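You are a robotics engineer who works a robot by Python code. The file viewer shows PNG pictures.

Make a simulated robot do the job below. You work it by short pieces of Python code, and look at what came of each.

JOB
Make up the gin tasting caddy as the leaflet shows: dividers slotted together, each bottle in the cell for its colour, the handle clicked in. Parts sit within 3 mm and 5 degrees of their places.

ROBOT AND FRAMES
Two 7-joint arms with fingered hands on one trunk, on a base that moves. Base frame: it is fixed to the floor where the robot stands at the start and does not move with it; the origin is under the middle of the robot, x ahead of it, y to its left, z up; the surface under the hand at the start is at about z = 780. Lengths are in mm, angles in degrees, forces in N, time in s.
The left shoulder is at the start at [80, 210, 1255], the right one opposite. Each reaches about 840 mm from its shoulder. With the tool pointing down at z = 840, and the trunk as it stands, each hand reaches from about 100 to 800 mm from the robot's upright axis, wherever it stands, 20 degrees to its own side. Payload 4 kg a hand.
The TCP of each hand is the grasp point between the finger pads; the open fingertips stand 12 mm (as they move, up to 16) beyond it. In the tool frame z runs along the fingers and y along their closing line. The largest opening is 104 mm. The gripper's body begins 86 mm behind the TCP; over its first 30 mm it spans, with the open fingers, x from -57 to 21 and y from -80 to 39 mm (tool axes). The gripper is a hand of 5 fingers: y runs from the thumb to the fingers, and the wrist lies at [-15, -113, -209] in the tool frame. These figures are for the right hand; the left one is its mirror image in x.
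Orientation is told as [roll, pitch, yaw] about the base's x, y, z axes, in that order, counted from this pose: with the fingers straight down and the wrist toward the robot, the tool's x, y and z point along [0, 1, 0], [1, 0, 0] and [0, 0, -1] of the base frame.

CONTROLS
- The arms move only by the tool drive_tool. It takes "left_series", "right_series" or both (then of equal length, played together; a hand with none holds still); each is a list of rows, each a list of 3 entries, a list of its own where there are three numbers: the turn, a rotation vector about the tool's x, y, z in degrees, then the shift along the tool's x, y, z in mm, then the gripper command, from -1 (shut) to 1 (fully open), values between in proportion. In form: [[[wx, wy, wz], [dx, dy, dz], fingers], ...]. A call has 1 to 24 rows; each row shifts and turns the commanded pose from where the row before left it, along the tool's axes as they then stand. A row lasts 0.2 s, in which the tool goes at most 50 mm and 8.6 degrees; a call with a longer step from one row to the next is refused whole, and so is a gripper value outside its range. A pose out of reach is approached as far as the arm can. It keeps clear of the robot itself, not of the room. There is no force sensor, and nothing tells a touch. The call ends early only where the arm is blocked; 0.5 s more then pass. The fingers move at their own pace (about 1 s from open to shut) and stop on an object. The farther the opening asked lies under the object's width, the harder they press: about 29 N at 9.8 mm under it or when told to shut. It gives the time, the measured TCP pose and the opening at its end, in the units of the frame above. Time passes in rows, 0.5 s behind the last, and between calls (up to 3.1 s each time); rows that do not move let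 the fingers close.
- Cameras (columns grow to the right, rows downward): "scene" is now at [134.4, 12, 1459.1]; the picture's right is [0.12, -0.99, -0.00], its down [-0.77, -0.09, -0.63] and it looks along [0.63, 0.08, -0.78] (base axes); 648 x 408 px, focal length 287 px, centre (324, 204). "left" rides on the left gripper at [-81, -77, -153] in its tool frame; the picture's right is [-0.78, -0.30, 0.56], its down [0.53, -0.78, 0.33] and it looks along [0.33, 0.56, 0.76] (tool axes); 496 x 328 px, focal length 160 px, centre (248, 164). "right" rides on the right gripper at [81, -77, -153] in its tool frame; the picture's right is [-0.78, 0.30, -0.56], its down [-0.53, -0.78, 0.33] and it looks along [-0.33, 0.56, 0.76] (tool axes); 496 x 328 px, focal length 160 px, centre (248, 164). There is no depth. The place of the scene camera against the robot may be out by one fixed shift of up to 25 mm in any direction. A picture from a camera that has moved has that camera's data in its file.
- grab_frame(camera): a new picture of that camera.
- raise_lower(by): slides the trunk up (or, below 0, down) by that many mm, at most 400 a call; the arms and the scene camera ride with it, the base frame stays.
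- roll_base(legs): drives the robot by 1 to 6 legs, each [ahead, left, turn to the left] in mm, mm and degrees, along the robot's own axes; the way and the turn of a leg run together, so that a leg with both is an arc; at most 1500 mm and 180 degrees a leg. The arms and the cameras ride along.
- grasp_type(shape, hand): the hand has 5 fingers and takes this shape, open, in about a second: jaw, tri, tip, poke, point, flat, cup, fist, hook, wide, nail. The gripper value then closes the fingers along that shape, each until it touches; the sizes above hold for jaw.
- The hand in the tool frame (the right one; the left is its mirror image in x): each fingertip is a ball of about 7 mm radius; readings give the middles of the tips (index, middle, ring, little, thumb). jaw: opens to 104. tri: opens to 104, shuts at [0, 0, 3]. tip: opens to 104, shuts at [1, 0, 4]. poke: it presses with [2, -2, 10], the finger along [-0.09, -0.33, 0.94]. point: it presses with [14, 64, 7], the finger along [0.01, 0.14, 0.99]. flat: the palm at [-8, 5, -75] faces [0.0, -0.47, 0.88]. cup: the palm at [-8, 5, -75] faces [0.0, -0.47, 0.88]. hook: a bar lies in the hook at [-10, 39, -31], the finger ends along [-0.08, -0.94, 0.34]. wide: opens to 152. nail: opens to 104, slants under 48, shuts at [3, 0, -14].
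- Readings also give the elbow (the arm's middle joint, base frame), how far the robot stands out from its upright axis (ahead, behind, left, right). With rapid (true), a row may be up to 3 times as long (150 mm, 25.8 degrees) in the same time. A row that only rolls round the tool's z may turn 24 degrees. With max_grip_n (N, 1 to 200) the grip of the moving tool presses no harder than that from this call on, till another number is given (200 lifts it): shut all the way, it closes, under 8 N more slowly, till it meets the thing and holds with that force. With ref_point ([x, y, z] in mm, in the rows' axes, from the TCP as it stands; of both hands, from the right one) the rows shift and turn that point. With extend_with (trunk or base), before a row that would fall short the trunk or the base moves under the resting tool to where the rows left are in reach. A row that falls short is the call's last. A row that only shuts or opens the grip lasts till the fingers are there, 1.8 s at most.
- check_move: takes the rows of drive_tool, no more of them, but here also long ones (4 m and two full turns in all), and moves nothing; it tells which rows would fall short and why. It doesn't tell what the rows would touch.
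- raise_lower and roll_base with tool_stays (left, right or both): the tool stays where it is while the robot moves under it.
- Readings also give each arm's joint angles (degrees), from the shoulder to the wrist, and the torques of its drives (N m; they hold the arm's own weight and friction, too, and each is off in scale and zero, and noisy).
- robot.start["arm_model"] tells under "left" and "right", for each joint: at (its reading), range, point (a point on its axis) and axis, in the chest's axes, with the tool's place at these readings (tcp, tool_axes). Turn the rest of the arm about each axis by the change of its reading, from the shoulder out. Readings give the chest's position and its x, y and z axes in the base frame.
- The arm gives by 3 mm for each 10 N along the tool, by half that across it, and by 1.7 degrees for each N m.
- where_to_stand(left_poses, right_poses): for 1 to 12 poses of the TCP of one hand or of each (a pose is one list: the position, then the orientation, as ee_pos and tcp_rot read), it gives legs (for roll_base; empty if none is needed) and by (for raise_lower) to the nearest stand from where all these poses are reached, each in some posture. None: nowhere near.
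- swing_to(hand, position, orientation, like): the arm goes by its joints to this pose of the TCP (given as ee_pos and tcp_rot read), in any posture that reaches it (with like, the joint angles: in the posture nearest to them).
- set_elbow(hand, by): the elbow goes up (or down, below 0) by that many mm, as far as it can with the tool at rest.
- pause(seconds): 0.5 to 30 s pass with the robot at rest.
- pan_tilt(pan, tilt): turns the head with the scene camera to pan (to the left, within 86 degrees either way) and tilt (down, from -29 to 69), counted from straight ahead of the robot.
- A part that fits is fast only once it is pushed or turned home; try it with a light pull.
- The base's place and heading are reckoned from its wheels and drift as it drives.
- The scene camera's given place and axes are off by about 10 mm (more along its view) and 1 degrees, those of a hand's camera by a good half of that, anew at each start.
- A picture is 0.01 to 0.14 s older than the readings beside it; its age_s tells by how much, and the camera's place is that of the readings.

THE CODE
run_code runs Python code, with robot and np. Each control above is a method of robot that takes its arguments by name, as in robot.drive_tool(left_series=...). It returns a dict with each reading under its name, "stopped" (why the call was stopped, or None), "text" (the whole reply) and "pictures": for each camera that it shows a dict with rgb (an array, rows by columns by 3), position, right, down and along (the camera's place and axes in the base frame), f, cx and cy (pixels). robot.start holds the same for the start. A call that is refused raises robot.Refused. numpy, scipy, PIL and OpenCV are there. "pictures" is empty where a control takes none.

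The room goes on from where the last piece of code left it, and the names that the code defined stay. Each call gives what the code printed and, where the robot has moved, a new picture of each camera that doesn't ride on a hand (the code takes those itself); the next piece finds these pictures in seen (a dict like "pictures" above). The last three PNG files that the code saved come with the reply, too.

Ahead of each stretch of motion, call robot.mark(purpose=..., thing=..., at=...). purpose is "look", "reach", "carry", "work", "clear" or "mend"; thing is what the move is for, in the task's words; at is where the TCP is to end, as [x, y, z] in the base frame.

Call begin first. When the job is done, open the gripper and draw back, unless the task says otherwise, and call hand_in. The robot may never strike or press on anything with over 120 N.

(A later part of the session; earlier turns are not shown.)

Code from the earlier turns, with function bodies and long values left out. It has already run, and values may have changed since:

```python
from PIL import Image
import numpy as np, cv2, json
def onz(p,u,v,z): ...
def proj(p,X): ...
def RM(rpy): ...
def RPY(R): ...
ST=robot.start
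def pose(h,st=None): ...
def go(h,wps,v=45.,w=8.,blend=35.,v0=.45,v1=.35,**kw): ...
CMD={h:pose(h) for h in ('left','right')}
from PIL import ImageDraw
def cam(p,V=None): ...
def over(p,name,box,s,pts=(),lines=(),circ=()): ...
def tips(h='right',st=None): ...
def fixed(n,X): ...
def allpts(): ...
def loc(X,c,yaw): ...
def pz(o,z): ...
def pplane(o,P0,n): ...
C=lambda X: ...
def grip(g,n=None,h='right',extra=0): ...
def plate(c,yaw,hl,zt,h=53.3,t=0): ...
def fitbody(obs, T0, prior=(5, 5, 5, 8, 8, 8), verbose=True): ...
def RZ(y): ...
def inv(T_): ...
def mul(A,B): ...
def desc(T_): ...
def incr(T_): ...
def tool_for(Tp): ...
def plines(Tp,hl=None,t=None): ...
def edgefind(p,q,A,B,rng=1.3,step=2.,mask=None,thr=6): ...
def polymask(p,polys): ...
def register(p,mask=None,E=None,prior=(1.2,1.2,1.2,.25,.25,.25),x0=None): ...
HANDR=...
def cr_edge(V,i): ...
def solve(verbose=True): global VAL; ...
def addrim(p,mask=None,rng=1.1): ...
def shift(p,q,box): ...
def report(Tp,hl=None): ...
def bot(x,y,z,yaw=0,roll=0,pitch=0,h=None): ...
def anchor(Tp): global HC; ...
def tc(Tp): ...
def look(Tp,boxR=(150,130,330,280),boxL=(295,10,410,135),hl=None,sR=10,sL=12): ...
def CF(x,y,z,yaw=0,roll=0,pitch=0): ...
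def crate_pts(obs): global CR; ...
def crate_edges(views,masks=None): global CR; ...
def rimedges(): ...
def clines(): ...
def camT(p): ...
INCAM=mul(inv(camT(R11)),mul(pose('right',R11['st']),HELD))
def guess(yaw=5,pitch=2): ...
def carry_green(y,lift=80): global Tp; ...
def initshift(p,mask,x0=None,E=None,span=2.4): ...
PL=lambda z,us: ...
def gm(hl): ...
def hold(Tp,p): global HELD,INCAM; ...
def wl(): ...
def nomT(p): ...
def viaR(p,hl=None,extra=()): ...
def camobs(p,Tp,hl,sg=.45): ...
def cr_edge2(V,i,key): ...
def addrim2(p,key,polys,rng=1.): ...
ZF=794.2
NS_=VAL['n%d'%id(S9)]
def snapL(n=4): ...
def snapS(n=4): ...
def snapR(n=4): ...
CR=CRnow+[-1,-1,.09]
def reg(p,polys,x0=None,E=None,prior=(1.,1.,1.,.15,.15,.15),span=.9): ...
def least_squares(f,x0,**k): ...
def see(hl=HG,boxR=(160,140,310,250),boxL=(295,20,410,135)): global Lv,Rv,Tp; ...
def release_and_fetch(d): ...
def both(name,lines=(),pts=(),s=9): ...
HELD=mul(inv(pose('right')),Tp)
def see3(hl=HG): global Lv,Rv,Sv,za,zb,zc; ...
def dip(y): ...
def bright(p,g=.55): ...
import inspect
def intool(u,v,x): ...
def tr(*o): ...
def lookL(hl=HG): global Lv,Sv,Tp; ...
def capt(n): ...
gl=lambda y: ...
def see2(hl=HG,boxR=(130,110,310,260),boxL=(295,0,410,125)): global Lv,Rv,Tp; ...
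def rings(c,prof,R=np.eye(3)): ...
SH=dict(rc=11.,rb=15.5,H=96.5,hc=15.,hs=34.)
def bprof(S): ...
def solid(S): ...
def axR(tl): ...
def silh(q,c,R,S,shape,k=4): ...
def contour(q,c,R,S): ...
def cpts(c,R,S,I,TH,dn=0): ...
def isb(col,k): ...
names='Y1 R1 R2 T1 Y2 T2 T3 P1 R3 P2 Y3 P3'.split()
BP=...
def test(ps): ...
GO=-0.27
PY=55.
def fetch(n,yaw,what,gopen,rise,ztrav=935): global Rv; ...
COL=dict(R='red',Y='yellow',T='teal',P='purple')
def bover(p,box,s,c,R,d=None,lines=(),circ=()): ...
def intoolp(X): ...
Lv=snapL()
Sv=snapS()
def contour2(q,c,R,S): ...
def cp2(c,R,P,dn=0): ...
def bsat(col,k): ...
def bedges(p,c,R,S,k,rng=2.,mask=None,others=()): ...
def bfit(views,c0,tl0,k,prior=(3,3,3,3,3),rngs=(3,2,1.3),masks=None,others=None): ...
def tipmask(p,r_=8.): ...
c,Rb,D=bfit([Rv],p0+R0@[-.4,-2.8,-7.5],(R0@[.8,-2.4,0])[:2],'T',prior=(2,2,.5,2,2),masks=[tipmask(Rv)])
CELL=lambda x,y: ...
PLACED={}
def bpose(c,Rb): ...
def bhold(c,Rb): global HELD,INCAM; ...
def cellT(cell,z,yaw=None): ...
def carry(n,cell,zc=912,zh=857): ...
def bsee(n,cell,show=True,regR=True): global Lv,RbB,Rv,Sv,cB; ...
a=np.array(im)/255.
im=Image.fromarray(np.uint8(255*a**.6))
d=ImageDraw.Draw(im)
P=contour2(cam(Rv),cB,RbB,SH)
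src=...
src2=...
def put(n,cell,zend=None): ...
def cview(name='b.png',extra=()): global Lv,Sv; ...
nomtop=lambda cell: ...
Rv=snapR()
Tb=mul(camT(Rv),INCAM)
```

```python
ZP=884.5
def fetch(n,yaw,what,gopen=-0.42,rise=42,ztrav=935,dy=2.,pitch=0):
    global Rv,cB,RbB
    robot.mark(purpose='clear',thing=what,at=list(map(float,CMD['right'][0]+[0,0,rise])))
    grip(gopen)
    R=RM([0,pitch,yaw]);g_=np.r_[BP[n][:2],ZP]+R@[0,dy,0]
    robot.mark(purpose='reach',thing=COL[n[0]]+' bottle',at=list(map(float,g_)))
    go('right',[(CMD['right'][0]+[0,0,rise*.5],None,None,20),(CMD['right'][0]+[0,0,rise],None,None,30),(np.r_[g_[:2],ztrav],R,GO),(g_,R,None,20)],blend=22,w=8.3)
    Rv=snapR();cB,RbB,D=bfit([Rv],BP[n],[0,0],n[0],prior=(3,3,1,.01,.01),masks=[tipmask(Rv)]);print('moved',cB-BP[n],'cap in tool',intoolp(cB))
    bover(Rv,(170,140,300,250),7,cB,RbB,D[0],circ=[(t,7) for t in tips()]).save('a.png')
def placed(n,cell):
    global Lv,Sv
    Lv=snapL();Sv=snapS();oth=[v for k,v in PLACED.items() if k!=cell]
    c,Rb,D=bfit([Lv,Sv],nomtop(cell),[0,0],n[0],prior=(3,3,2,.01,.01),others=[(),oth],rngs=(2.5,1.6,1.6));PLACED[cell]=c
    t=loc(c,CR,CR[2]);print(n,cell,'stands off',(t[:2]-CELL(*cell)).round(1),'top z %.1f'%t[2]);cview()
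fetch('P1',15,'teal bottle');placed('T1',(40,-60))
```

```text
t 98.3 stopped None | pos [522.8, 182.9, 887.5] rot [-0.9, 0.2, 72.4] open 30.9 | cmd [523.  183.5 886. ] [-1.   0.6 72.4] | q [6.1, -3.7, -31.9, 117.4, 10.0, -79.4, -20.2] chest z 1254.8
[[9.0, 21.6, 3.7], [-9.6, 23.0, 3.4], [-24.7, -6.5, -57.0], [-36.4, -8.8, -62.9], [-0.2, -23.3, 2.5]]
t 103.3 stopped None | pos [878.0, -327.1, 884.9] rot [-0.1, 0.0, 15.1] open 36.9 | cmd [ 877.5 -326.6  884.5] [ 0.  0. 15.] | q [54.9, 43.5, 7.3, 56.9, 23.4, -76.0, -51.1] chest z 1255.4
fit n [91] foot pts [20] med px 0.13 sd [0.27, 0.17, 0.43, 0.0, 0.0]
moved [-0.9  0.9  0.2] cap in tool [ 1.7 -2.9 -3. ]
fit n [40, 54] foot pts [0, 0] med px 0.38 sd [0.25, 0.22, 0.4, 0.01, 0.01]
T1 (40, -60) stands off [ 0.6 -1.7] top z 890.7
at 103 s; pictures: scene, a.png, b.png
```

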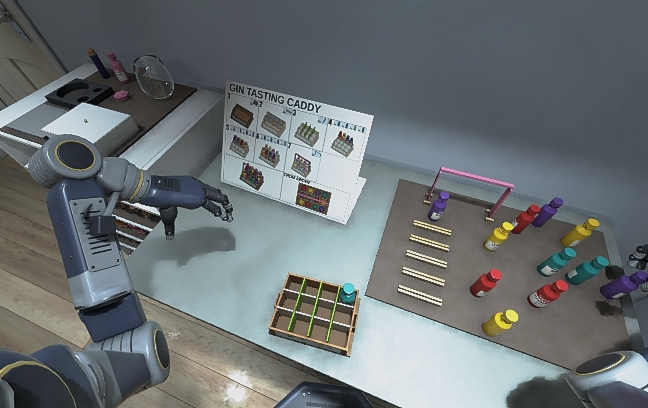

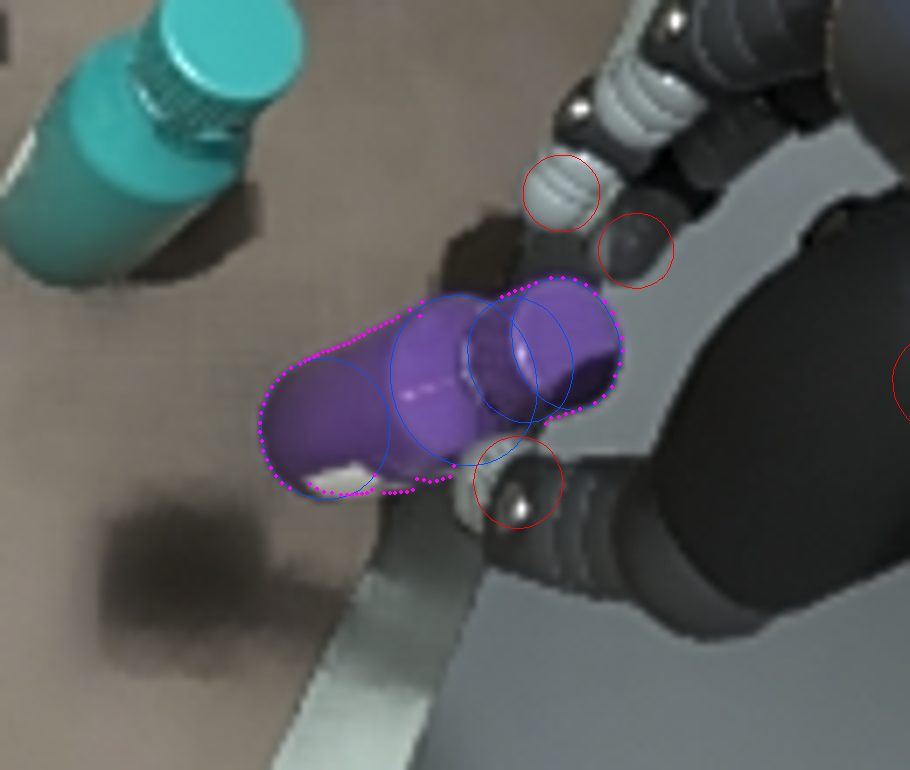

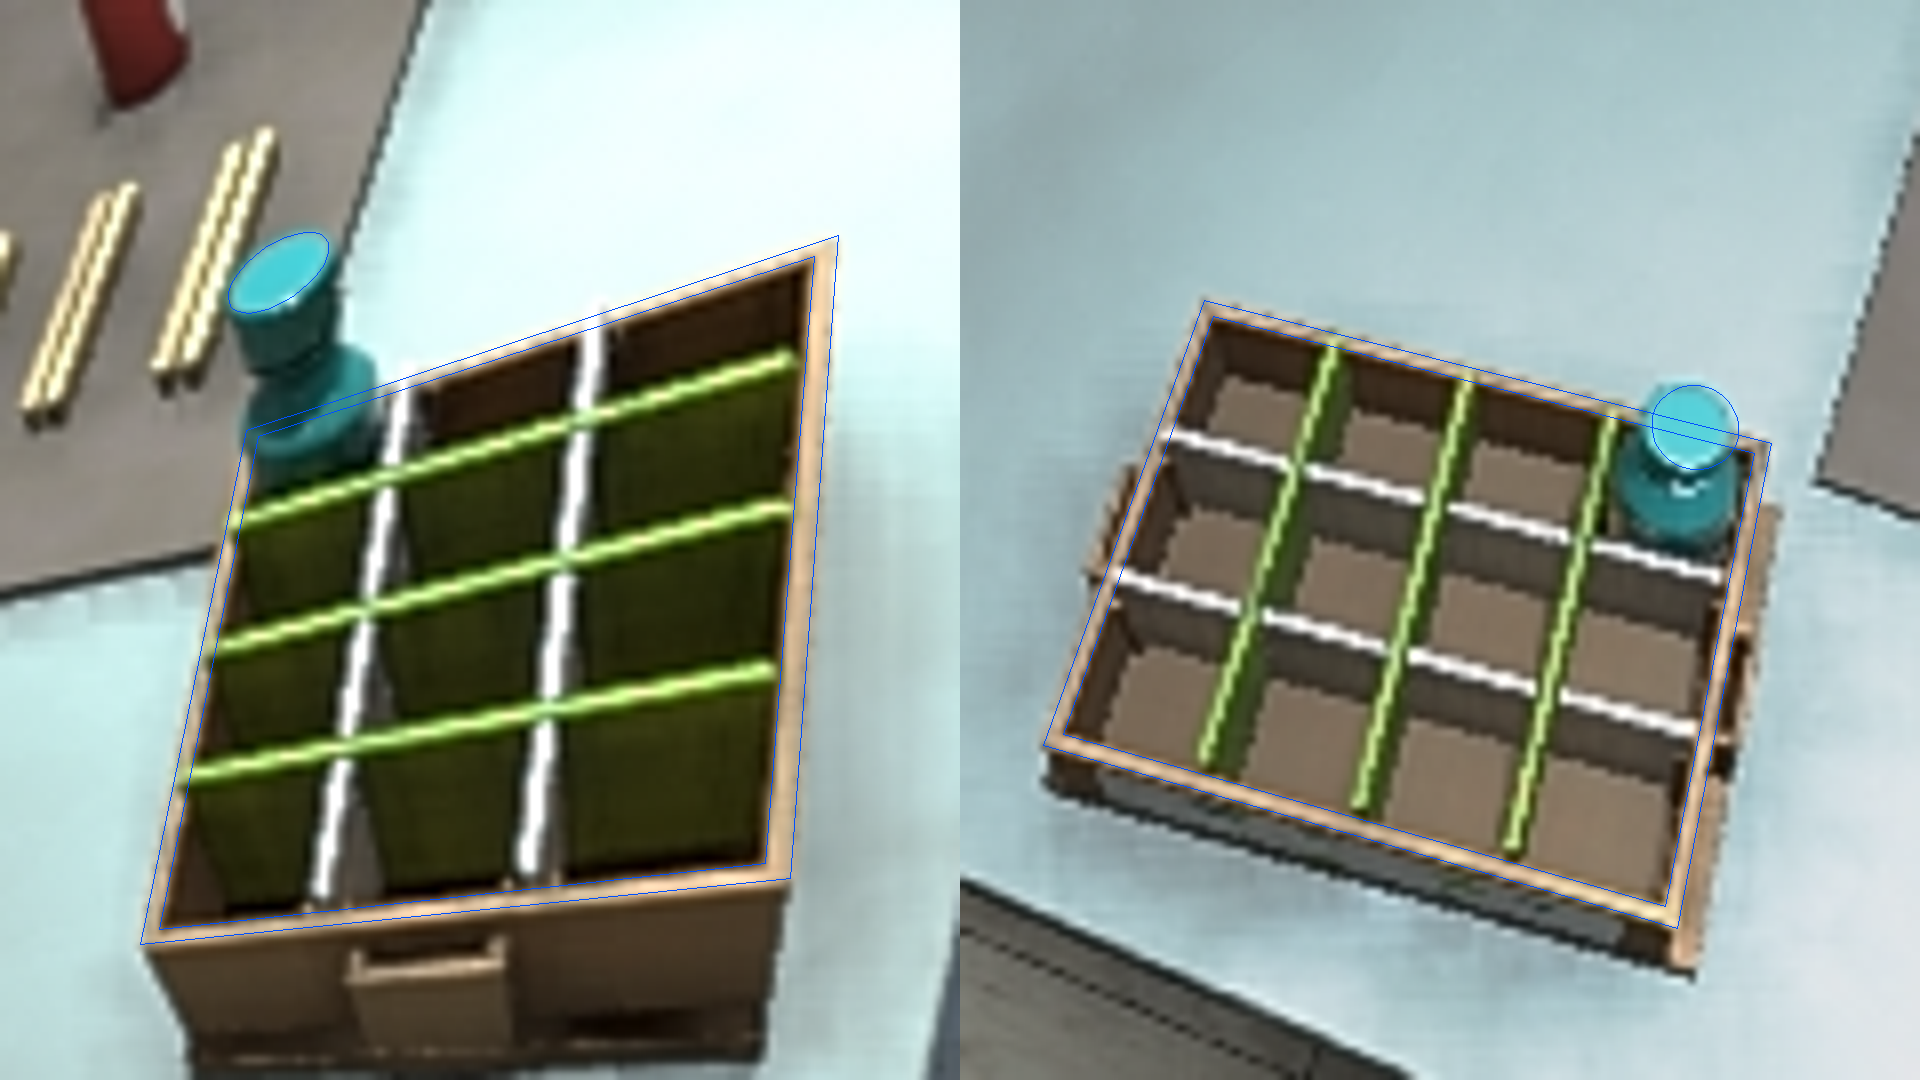

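```python
print({k:v for k,v in ST.items() if 'elbow' in k}); print(ST['text'][:1500])
L=sum([rings(BP[n],[(-1,11),(-97,16)]) for n in names if n!='T1'],[])
over(Sv,'c.png',(420,180,648,350),8,lines=L)
Image.fromarray(Lv['rgb']).resize((1488,984),Image.BICUBIC).save('b.png')
Image.fromarray(Rv['rgb']).resize((1488,984),Image.BICUBIC).save('a.png')
```

```text
{'left_elbow': [217.7, 385.3, 981.8], 'right_elbow': [528.5, -203.9, 1023.9]}
clock: 103.3
left_ee_pos: [449.3, 495.2, 960.7]
left_tcp_rot: [-0.1, 0.1, -34.0]
left_opening: 103.7
left_shape: jaw
left_fingertips: [[-6.8, 58.0, 3.2], [11.5, 59.2, 4.0], [27.7, 60.2, -0.3], [42.7, 57.2, -19.2], [0.0, -59.3, 1.9]]
left_joint angles: [43.1, 29.1, -13.4, 96.6, 49.6, -115.4, -65.3]
left_joint torques: [0.01, 6.29, 0.85, 4.07, 0.78, 0.17, -0.01]
left_elbow: [217.7, 385.3, 981.8]
right_ee_pos: [878.0, -327.1, 884.9]
right_tcp_rot: [-0.1, 0.0, 15.1]
right_opening: 36.9
right_shape: tri
right_fingertips: [[9.4, 25.9, 4.6], [-9.1, 24.8, 4.4], [-25.2, -7.1, -56.9], [-36.4, -8.3, -62.1], [-0.6, -26.0, 3.0]]
right_joint angles: [54.9, 43.5, 7.3, 56.9, 23.4, -76.0, -51.1]
right_joint torques: [-0.32, 13.88, -0.79, 9.66, 0.78, 0.58, 0.06]
right_elbow: [528.5, -203.9, 1023.9]
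right joints allow a turn about the tool's z of: [140.0, -50.0]
trunk travel left (down, up): [-630.0, 210.0]
robot x, y, heading: [198.0, 38.8, 26.1]
stands out: [509.0, 270.0, 458.0, 695.0]
chest position: [199.1, 41.0, 1255.4]
chest axes: [[0.8977, 0.4407, -0.0022], [-0.4407, 0.8977, 0.0006], [0.0022, 0.0004, 1.0]]
head pan, tilt: [6.9, 50.8]
at 103 s; pictures: c.png, b.png, a.png
```

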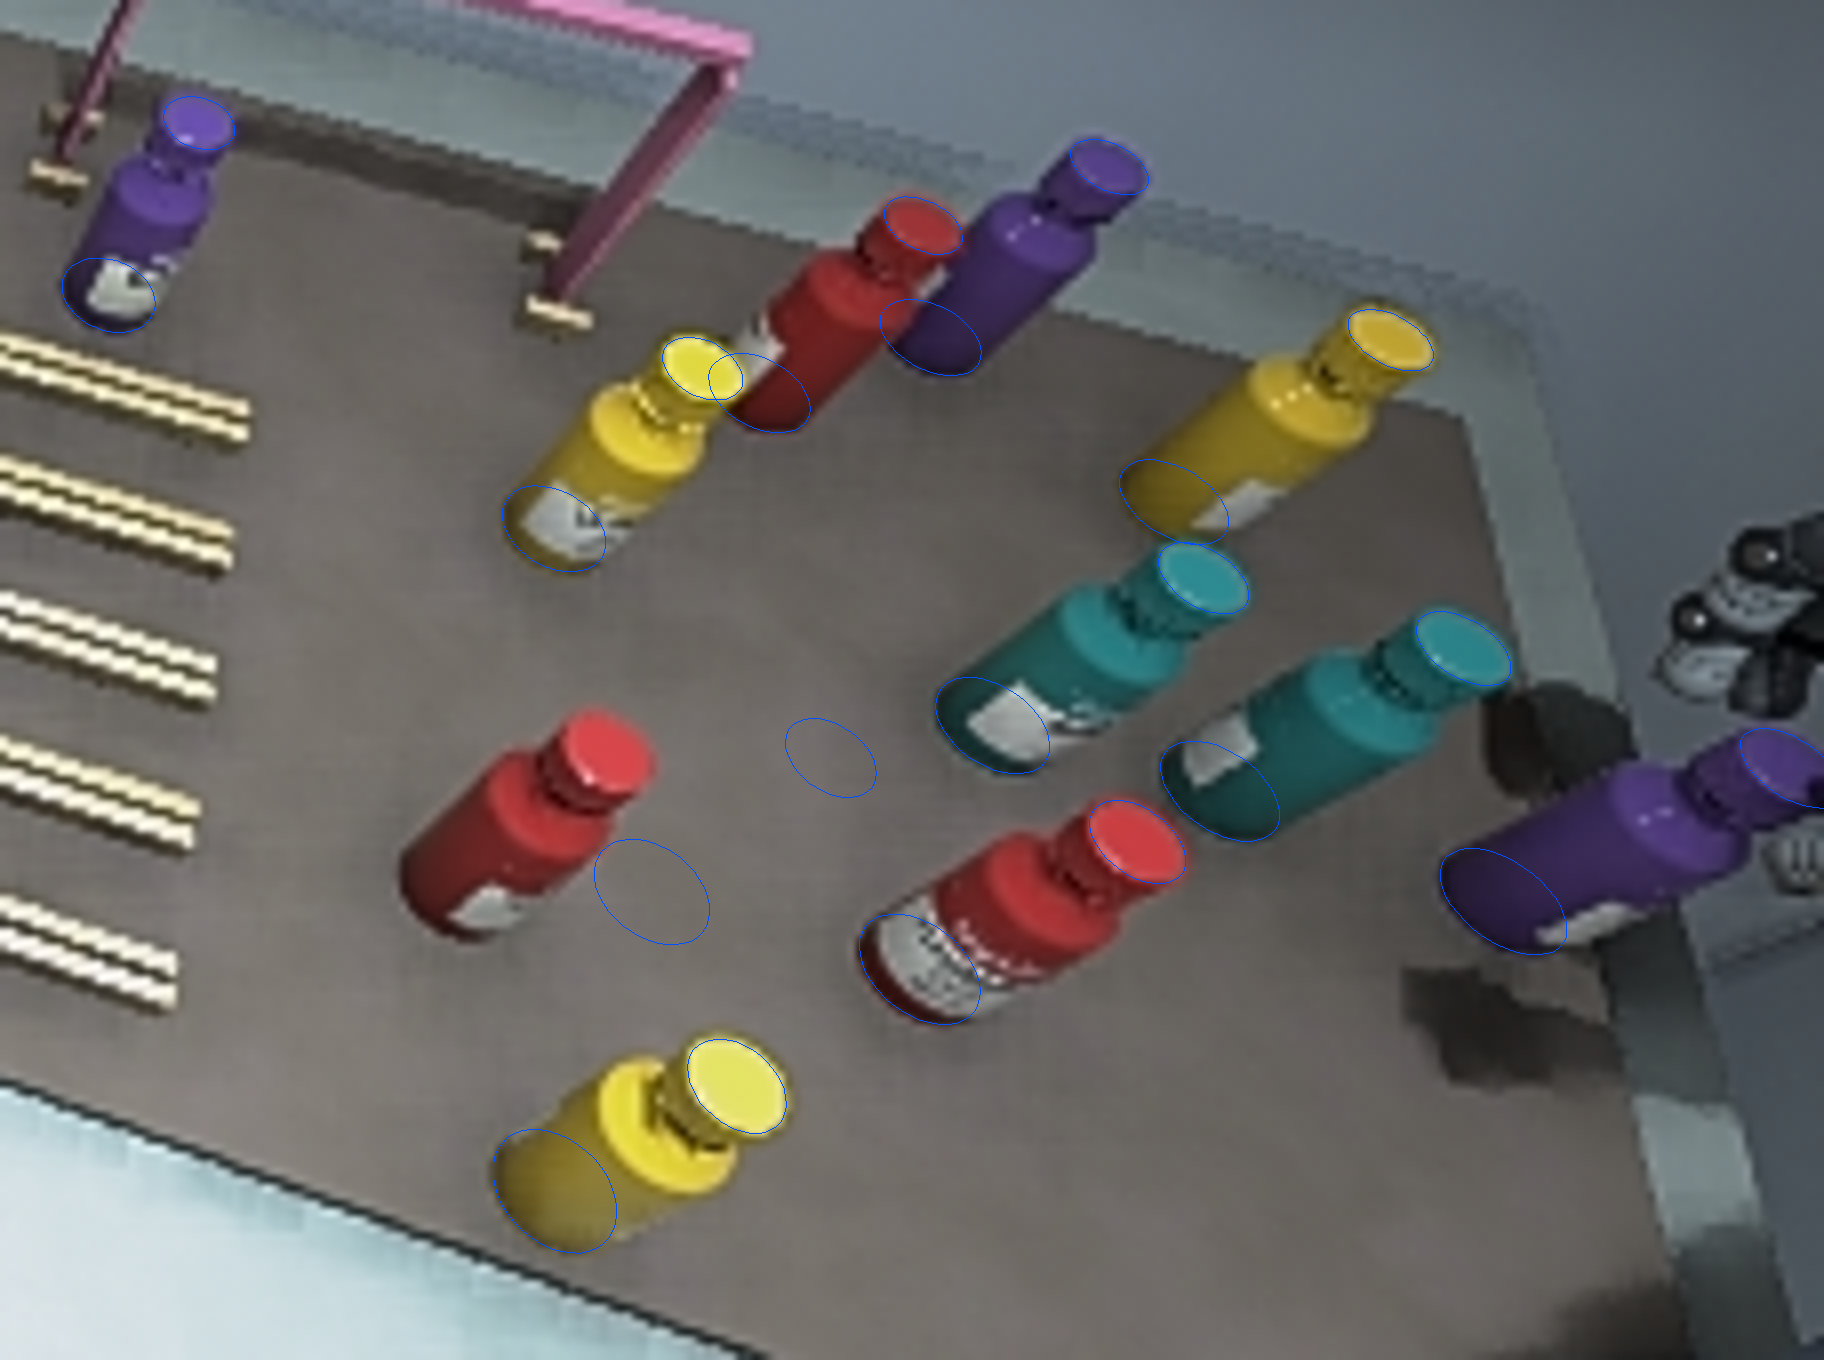

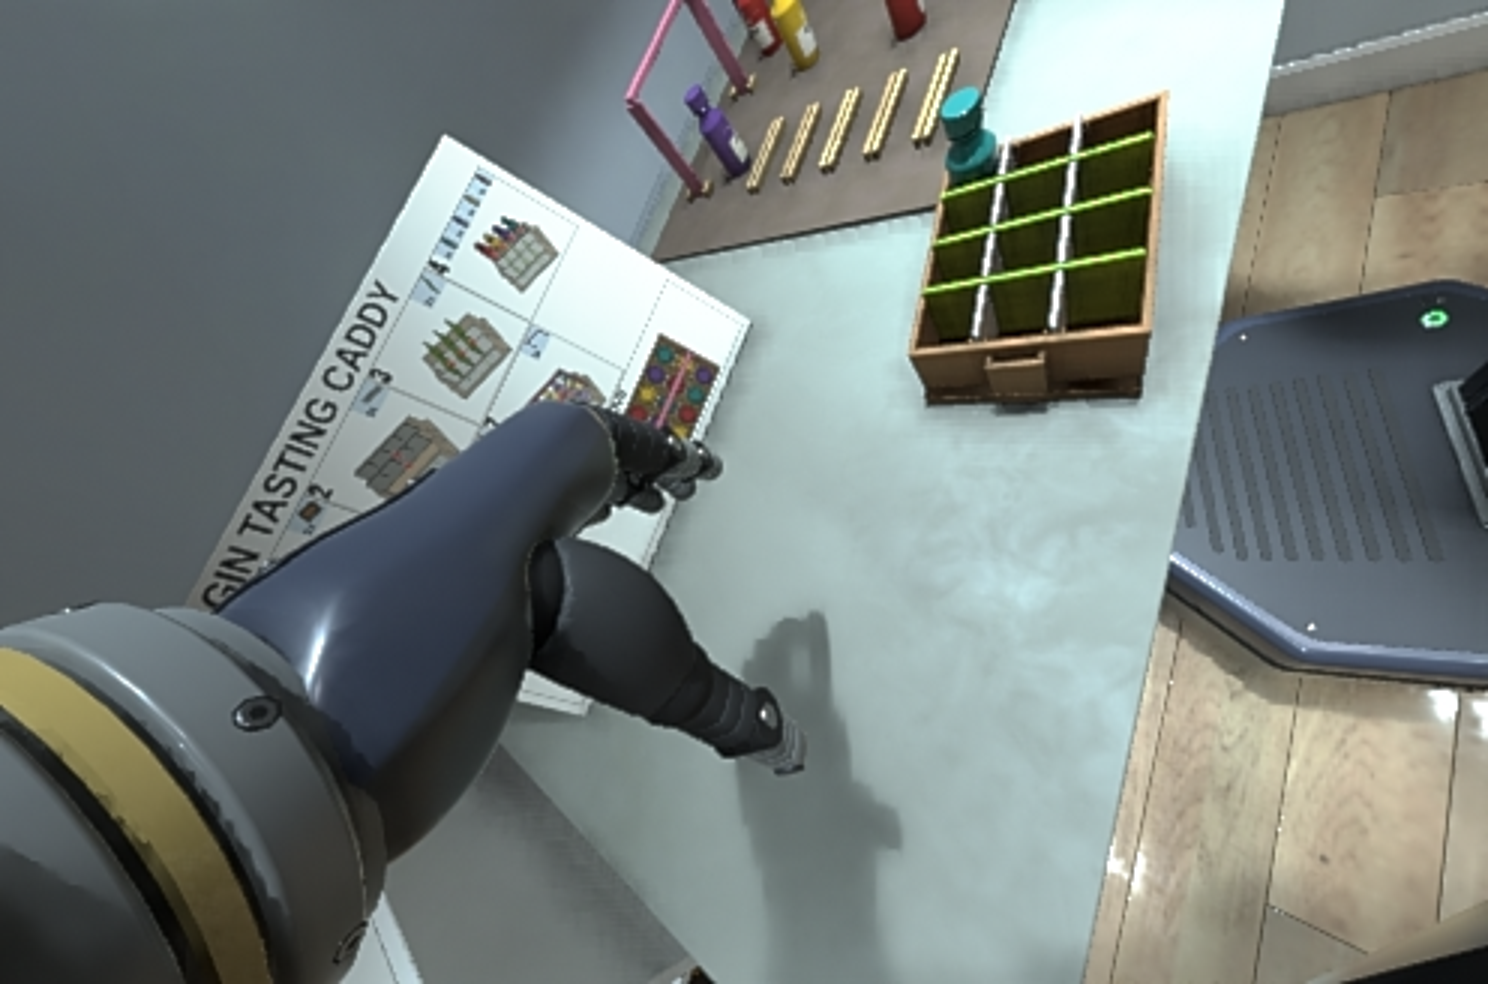

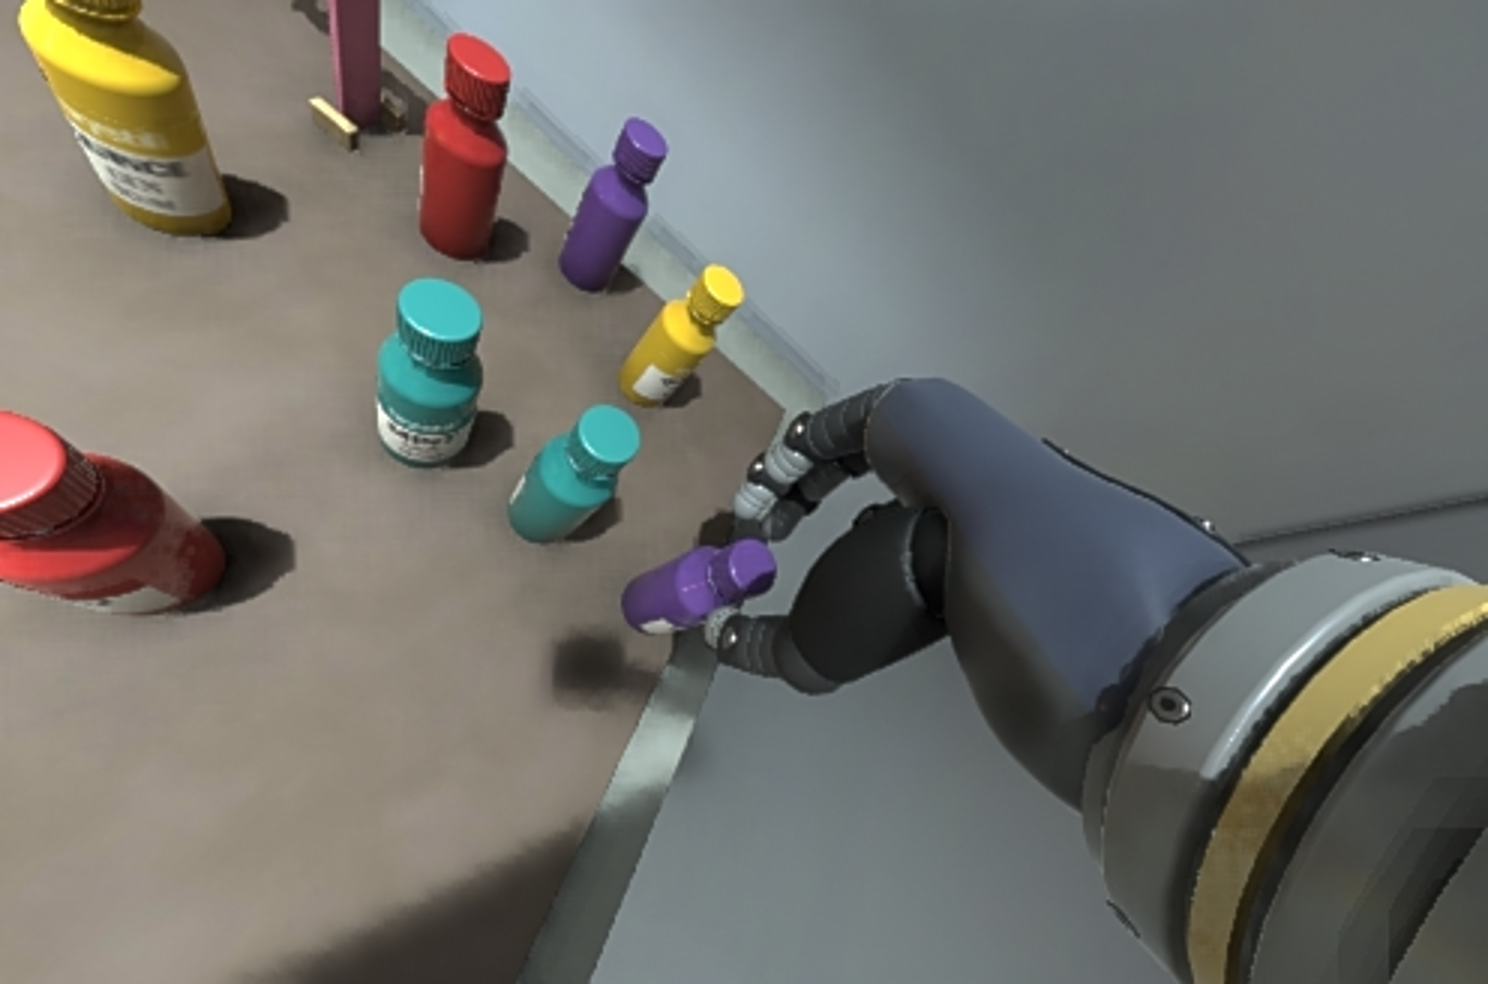

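```python
LEFT=[n for n in names if n!='T1']
X=onz(cam(Sv),420+605/8,180+752/8,887.7);c,Rb,D=bfit([Sv],X,[0,0],'R',prior=(5,5,.01,.01,.01));print('R1',BP['R1'],'->',c);BP['R1']=c
def recheck(ns=None):
    p=snapS(2);out=[]
    for n in ns or LEFT:
        d=bedges(p,BP[n],np.eye(3),SH,n[0],1.2,others=[BP[o] for o in LEFT if o!=n]);r_=np.abs(((proj(cam(p),cp2(BP[n],np.eye(3),d[0]))-d[3])*d[2]).sum(1)) if len(d[0]) else [9]
        out.append('%s:%d/%.1f'%(n,len(d[0]),np.median(r_)))
    print(' '.join(out))
recheck()
def take(n,force=8):
    global Rv,cB,RbB
    foot=cB-[0,0,SH['H']];grip(-1,force);Rv=snapR();p0,R0=pose('right');T=np.array(ST['right_fingertips'])
    c0=p0+R0@[0,((T[0,1]+T[1,1])/2+T[4,1])/2+1.3,0];c0[2]=cB[2]
    cB,RbB,D=bfit([Rv],c0,np.degrees((c0-foot)[:2]/SH['H']),n[0],prior=(1.5,1.5,.5,1.5,1.5),masks=[tipmask(Rv)])
    print('cap in tool',intoolp(cB),'lean',np.degrees(RbB[:2,2]),'foot moved',cB-RbB[:,2]*SH['H']-foot)
    assert 9<ST['right_opening']<24
    bhold(cB,RbB);LEFT.remove(n)
take('P1');carry('P1',(40,-20));bsee('P1',(40,-20))
```

```text
fit n [96] foot pts [23] med px 0.17 sd [0.3, 0.15, 0.0, 0.0, 0.01]
R1 [ 745.1 -114.4  887.7] -> [715.3 -64.7 887.7]
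Y1:92/0.3 R1:83/0.2 R2:70/0.2 Y2:69/0.2 T2:78/0.1 T3:86/0.2 P1:65/0.2 R3:61/0.1 P2:71/0.1 Y3:72/0.2 P3:78/0.1
t 104.6 stopped None | pos [877.7, -326.8, 884.7] rot [0.0, 0.0, 15.1] open 16.9 | cmd [ 877.5 -326.6  884.5] [ 0.  0. 15.] | q [54.9, 43.4, 7.3, 57.0, 23.4, -76.0, -51.1] chest z 1255.4
[[8.6, 12.1, 4.4], [-9.3, 16.0, 3.7], [-25.2, -7.1, -56.9], [-36.4, -8.3, -62.1], [0.0, -19.6, 2.8]]
fit n [85] foot pts [21] med px 0.15 sd [0.38, 0.27, 0.25, 0.27, 0.21]
cap in tool [ 1.3 -2.7 -3.1] lean [0.1 0. ] foot moved [-0.2 -0.2 -0.1]
t 110.3 stopped None | pos [512.9, 220.5, 953.3] rot [0.0, -0.1, 72.5] open 13.9 | cmd [512.3 221.8 952.7] [ 0.  -0.1 72.4] | q [-3.3, 12.5, -33.0, 119.0, 11.8, -92.2, -4.0] chest z 1254.5
reg [0.14, 0.92, 1.07, -0.08, 0.02, -0.01] [(12, -0.01), (32, 0.09), (52, -0.02), (35, 0.03), (15, 0.03), (34, -0.02), (57, 0.01), (33, 0.03)]
fit n [75, 63, 20] foot pts [15, 15, 0] med px 0.35 sd [0.26, 0.21, 0.2, 0.25, 0.2]
foot off [ 2.4 -1.8] z 856.9 top off [ 3.9 -1.2] | cap in tool [-1.9 -0.3 -2.6]
at 110 s; pictures: scene, a.png
```

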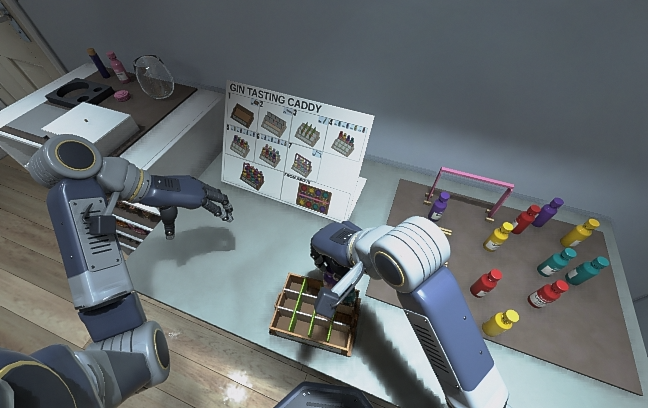

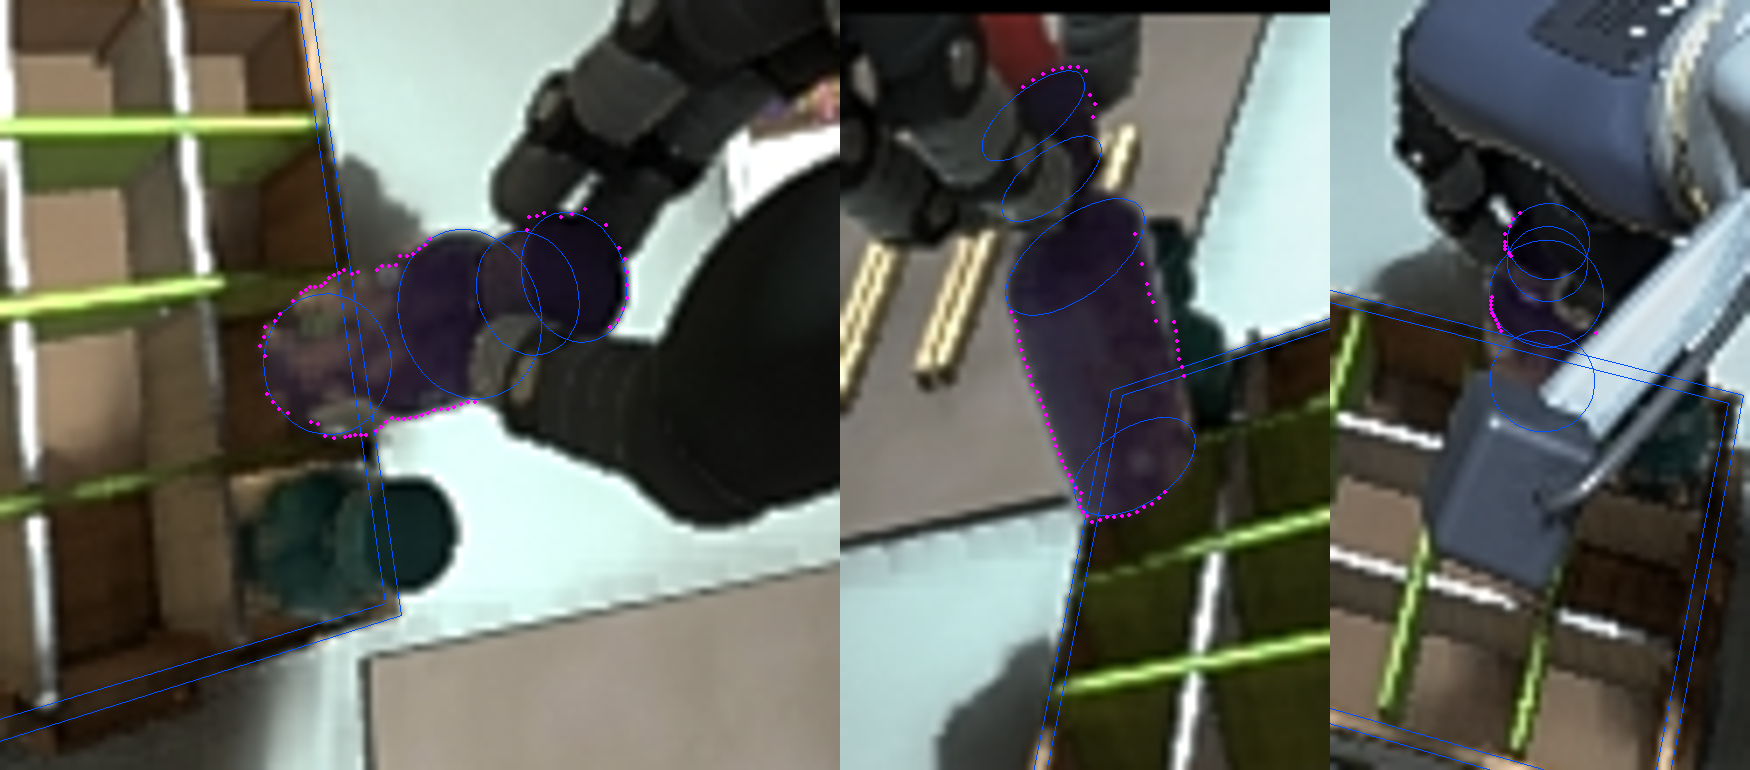

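```python
def put(n,cell,zend=None):
    global Rv
    bhold(cB,RbB)
    go('right',[tc(cellT(cell,853))+(None,5),tc(cellT(cell,845))+(None,7),tc(cellT(cell,ZF+8))+(None,18),tc(cellT(cell,zend or ZF-.5))+(None,8)],blend=2,w=3)
    cview(extra=[nomtop(cell)]);Rv=snapR();Tb=mul(camT(Rv),INCAM);bover(Rv,(170,150,290,260),7,Tb[0]+Tb[1][:,2]*99,Tb[1],lines=clines()).save('a.png')
put('P1',(40,-20));print(ST['right_fingertips'])
```

```text
t 112.4 stopped None | pos [508.3, 222.4, 891.0] rot [-0.4, -1.2, 72.4] open 14.0 | cmd [508.3 221.8 889.5] [-0.5 -0.9 72.4] | q [-1.9, 1.0, -32.8, 113.8, 7.4, -76.9, -10.8] chest z 1254.5
[[9.1, 10.3, 4.2], [-8.7, 12.8, 3.0], [-25.3, -4.3, -65.7], [-37.1, -5.8, -71.2], [1.0, -16.8, 3.6]]
at 112 s; pictures: scene, b.png, a.png
```

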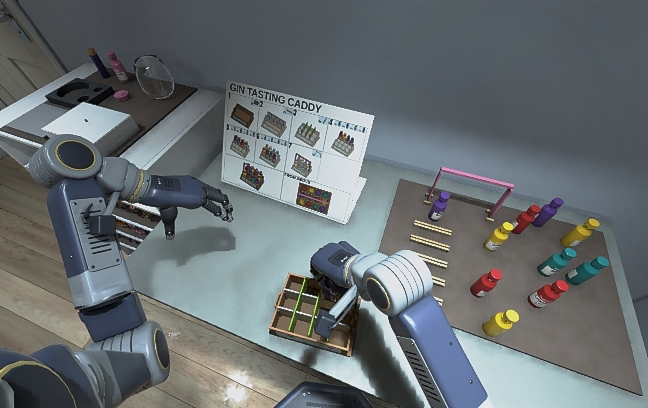

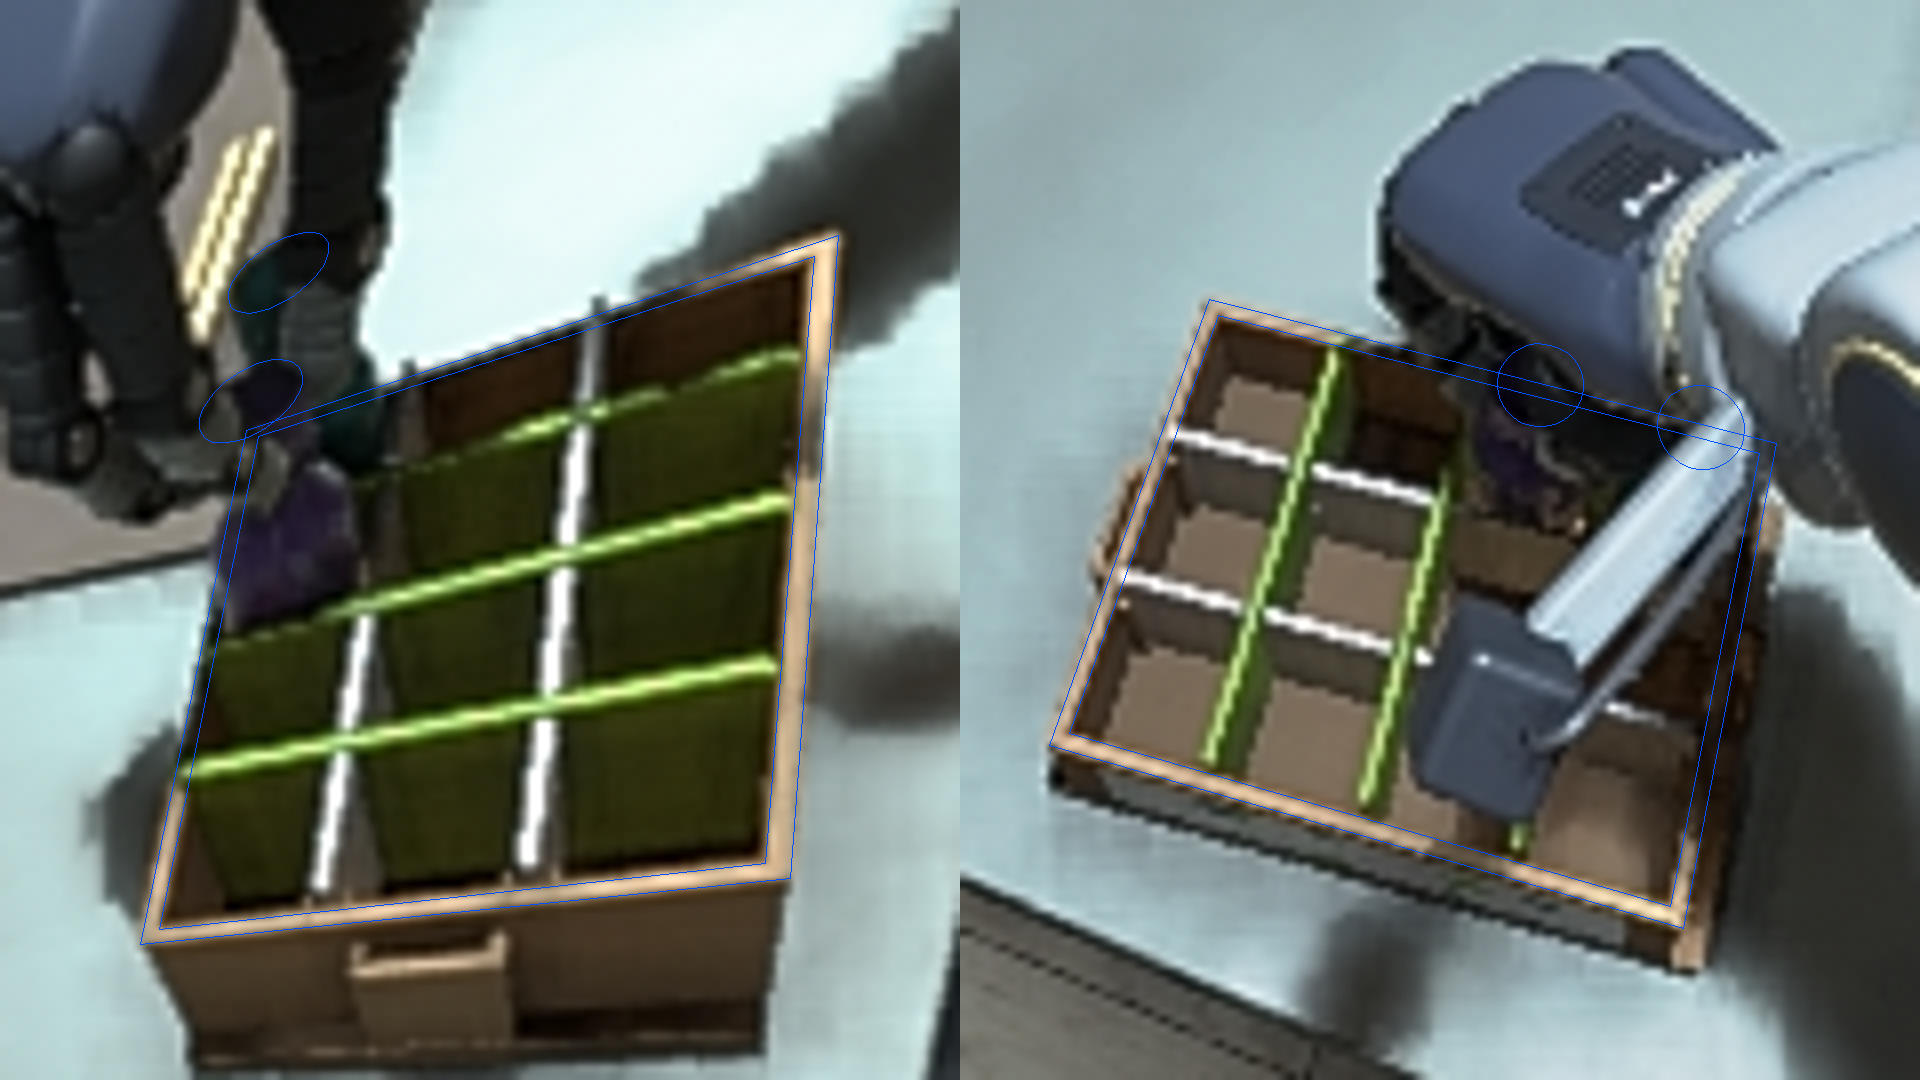

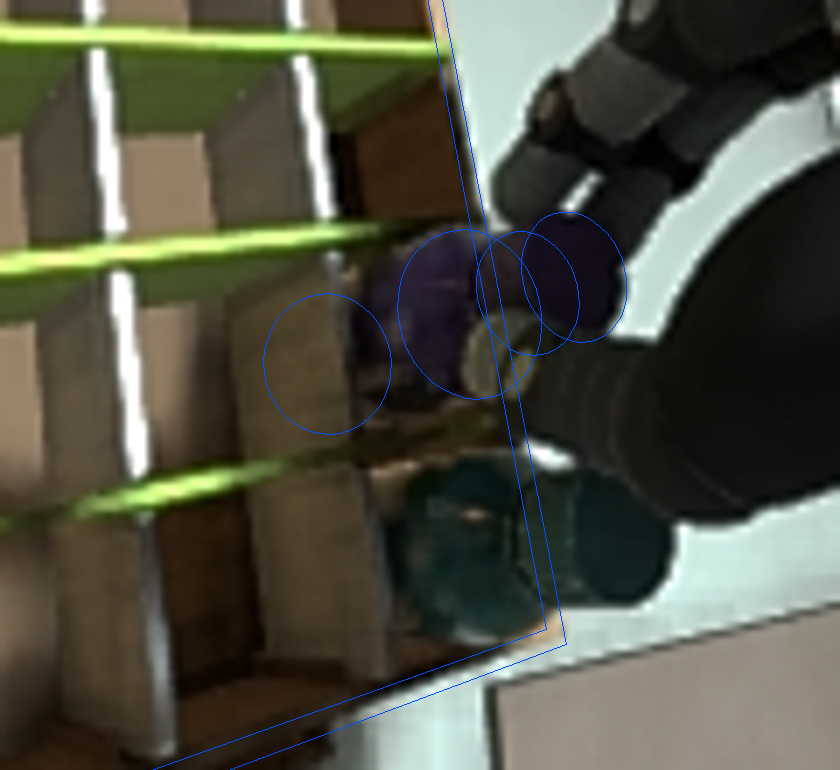

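```python
def hullof(p,c_,R_=np.eye(3)): return cv2.convexHull(np.float32(np.vstack([proj(cam(p),x) for x in rings(c_,solid(SH),R_)])))[:,0]
def placed(n,cell):
    global Lv,Sv
    Lv=snapL();Sv=snapS();PLACED[cell]=nomtop(cell);KIND[cell]=n[0]
    reg(Sv,[hullof(Sv,o) for o in PLACED.values()],x0=NS_,span=.9)
    for k in PLACED:
        if k!=cell and abs(k[0]-cell[0])+abs(k[1]-cell[1])>40: continue
        oth=[v for j,v in PLACED.items() if j!=k]
        c,Rb,D=bfit([Lv,Sv],PLACED[k],[0,0],KIND[k],prior=(3,3,1.5,.01,.01),others=[[o for o in oth if loc(o,CR,CR[2])[1]>k[1]+5],oth],rngs=(2.5,1.6,1.6));PLACED[k]=c
        t=loc(c,CR,CR[2]);print('  ',KIND[k],k,'stands off',(t[:2]-CELL(*k)).round(1),'top z %.1f'%t[2])
    cview()
KIND={(40,-60):'T'}
recheck();fetch('Y1',40,'purple bottle',dy=1.5);placed('P1',(40,-20))
```

```text
Y1:92/0.3 R1:82/0.1 R2:72/0.2 Y2:69/0.2 T2:76/0.1 T3:84/0.2 R3:61/0.1 P2:71/0.1 Y3:74/0.2 P3:79/0.1
t 113.9 stopped None | pos [508.1, 222.1, 891.0] rot [-0.5, -1.3, 72.4] open 29.6 | cmd [508.3 221.8 889.5] [-0.5 -0.9 72.4] | q [-1.8, 1.0, -32.8, 113.9, 7.4, -76.9, -10.8] chest z 1254.5
[[8.8, 22.8, 3.9], [-7.8, 21.9, 3.6], [-24.8, -7.1, -57.5], [-36.5, -8.1, -62.8], [-0.1, -23.0, 2.8]]
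t 117.1 stopped None | pos [645.2, -111.0, 885.3] rot [0.3, -0.3, 40.1] open 36.3 | cmd [ 644.8 -109.   884.5] [ 0.  0. 40.] | q [35.2, -5.2, 12.7, 118.1, 33.6, -92.6, -53.8] chest z 1254.2
fit n [93] foot pts [21] med px 0.21 sd [0.34, 0.1, 0.51, 0.0, 0.01]
moved [-1.8  0.   0.5] cap in tool [ 3.  -1.9 -2.9]
reg [0.12, 0.18, -0.02, -0.06, 0.04, 0.01] [(17, 0.01), (16, -0.09), (39, -0.11), (26, -0.0), (5, -0.39), (19, 0.11), (41, 0.1), (15, 0.1)]
fit n [35, 53] foot pts [0, 0] med px 0.57 sd [0.27, 0.26, 0.37, 0.01, 0.01]
   T (40, -60) stands off [ 0.3 -1.3] top z 891.3
fit n [38, 55] foot pts [0, 0] med px 0.35 sd [0.22, 0.21, 0.34, 0.01, 0.01]
   P (40, -20) stands off [-0.9  4.7] top z 892.8
at 117 s; pictures: scene, a.png, b.png
```

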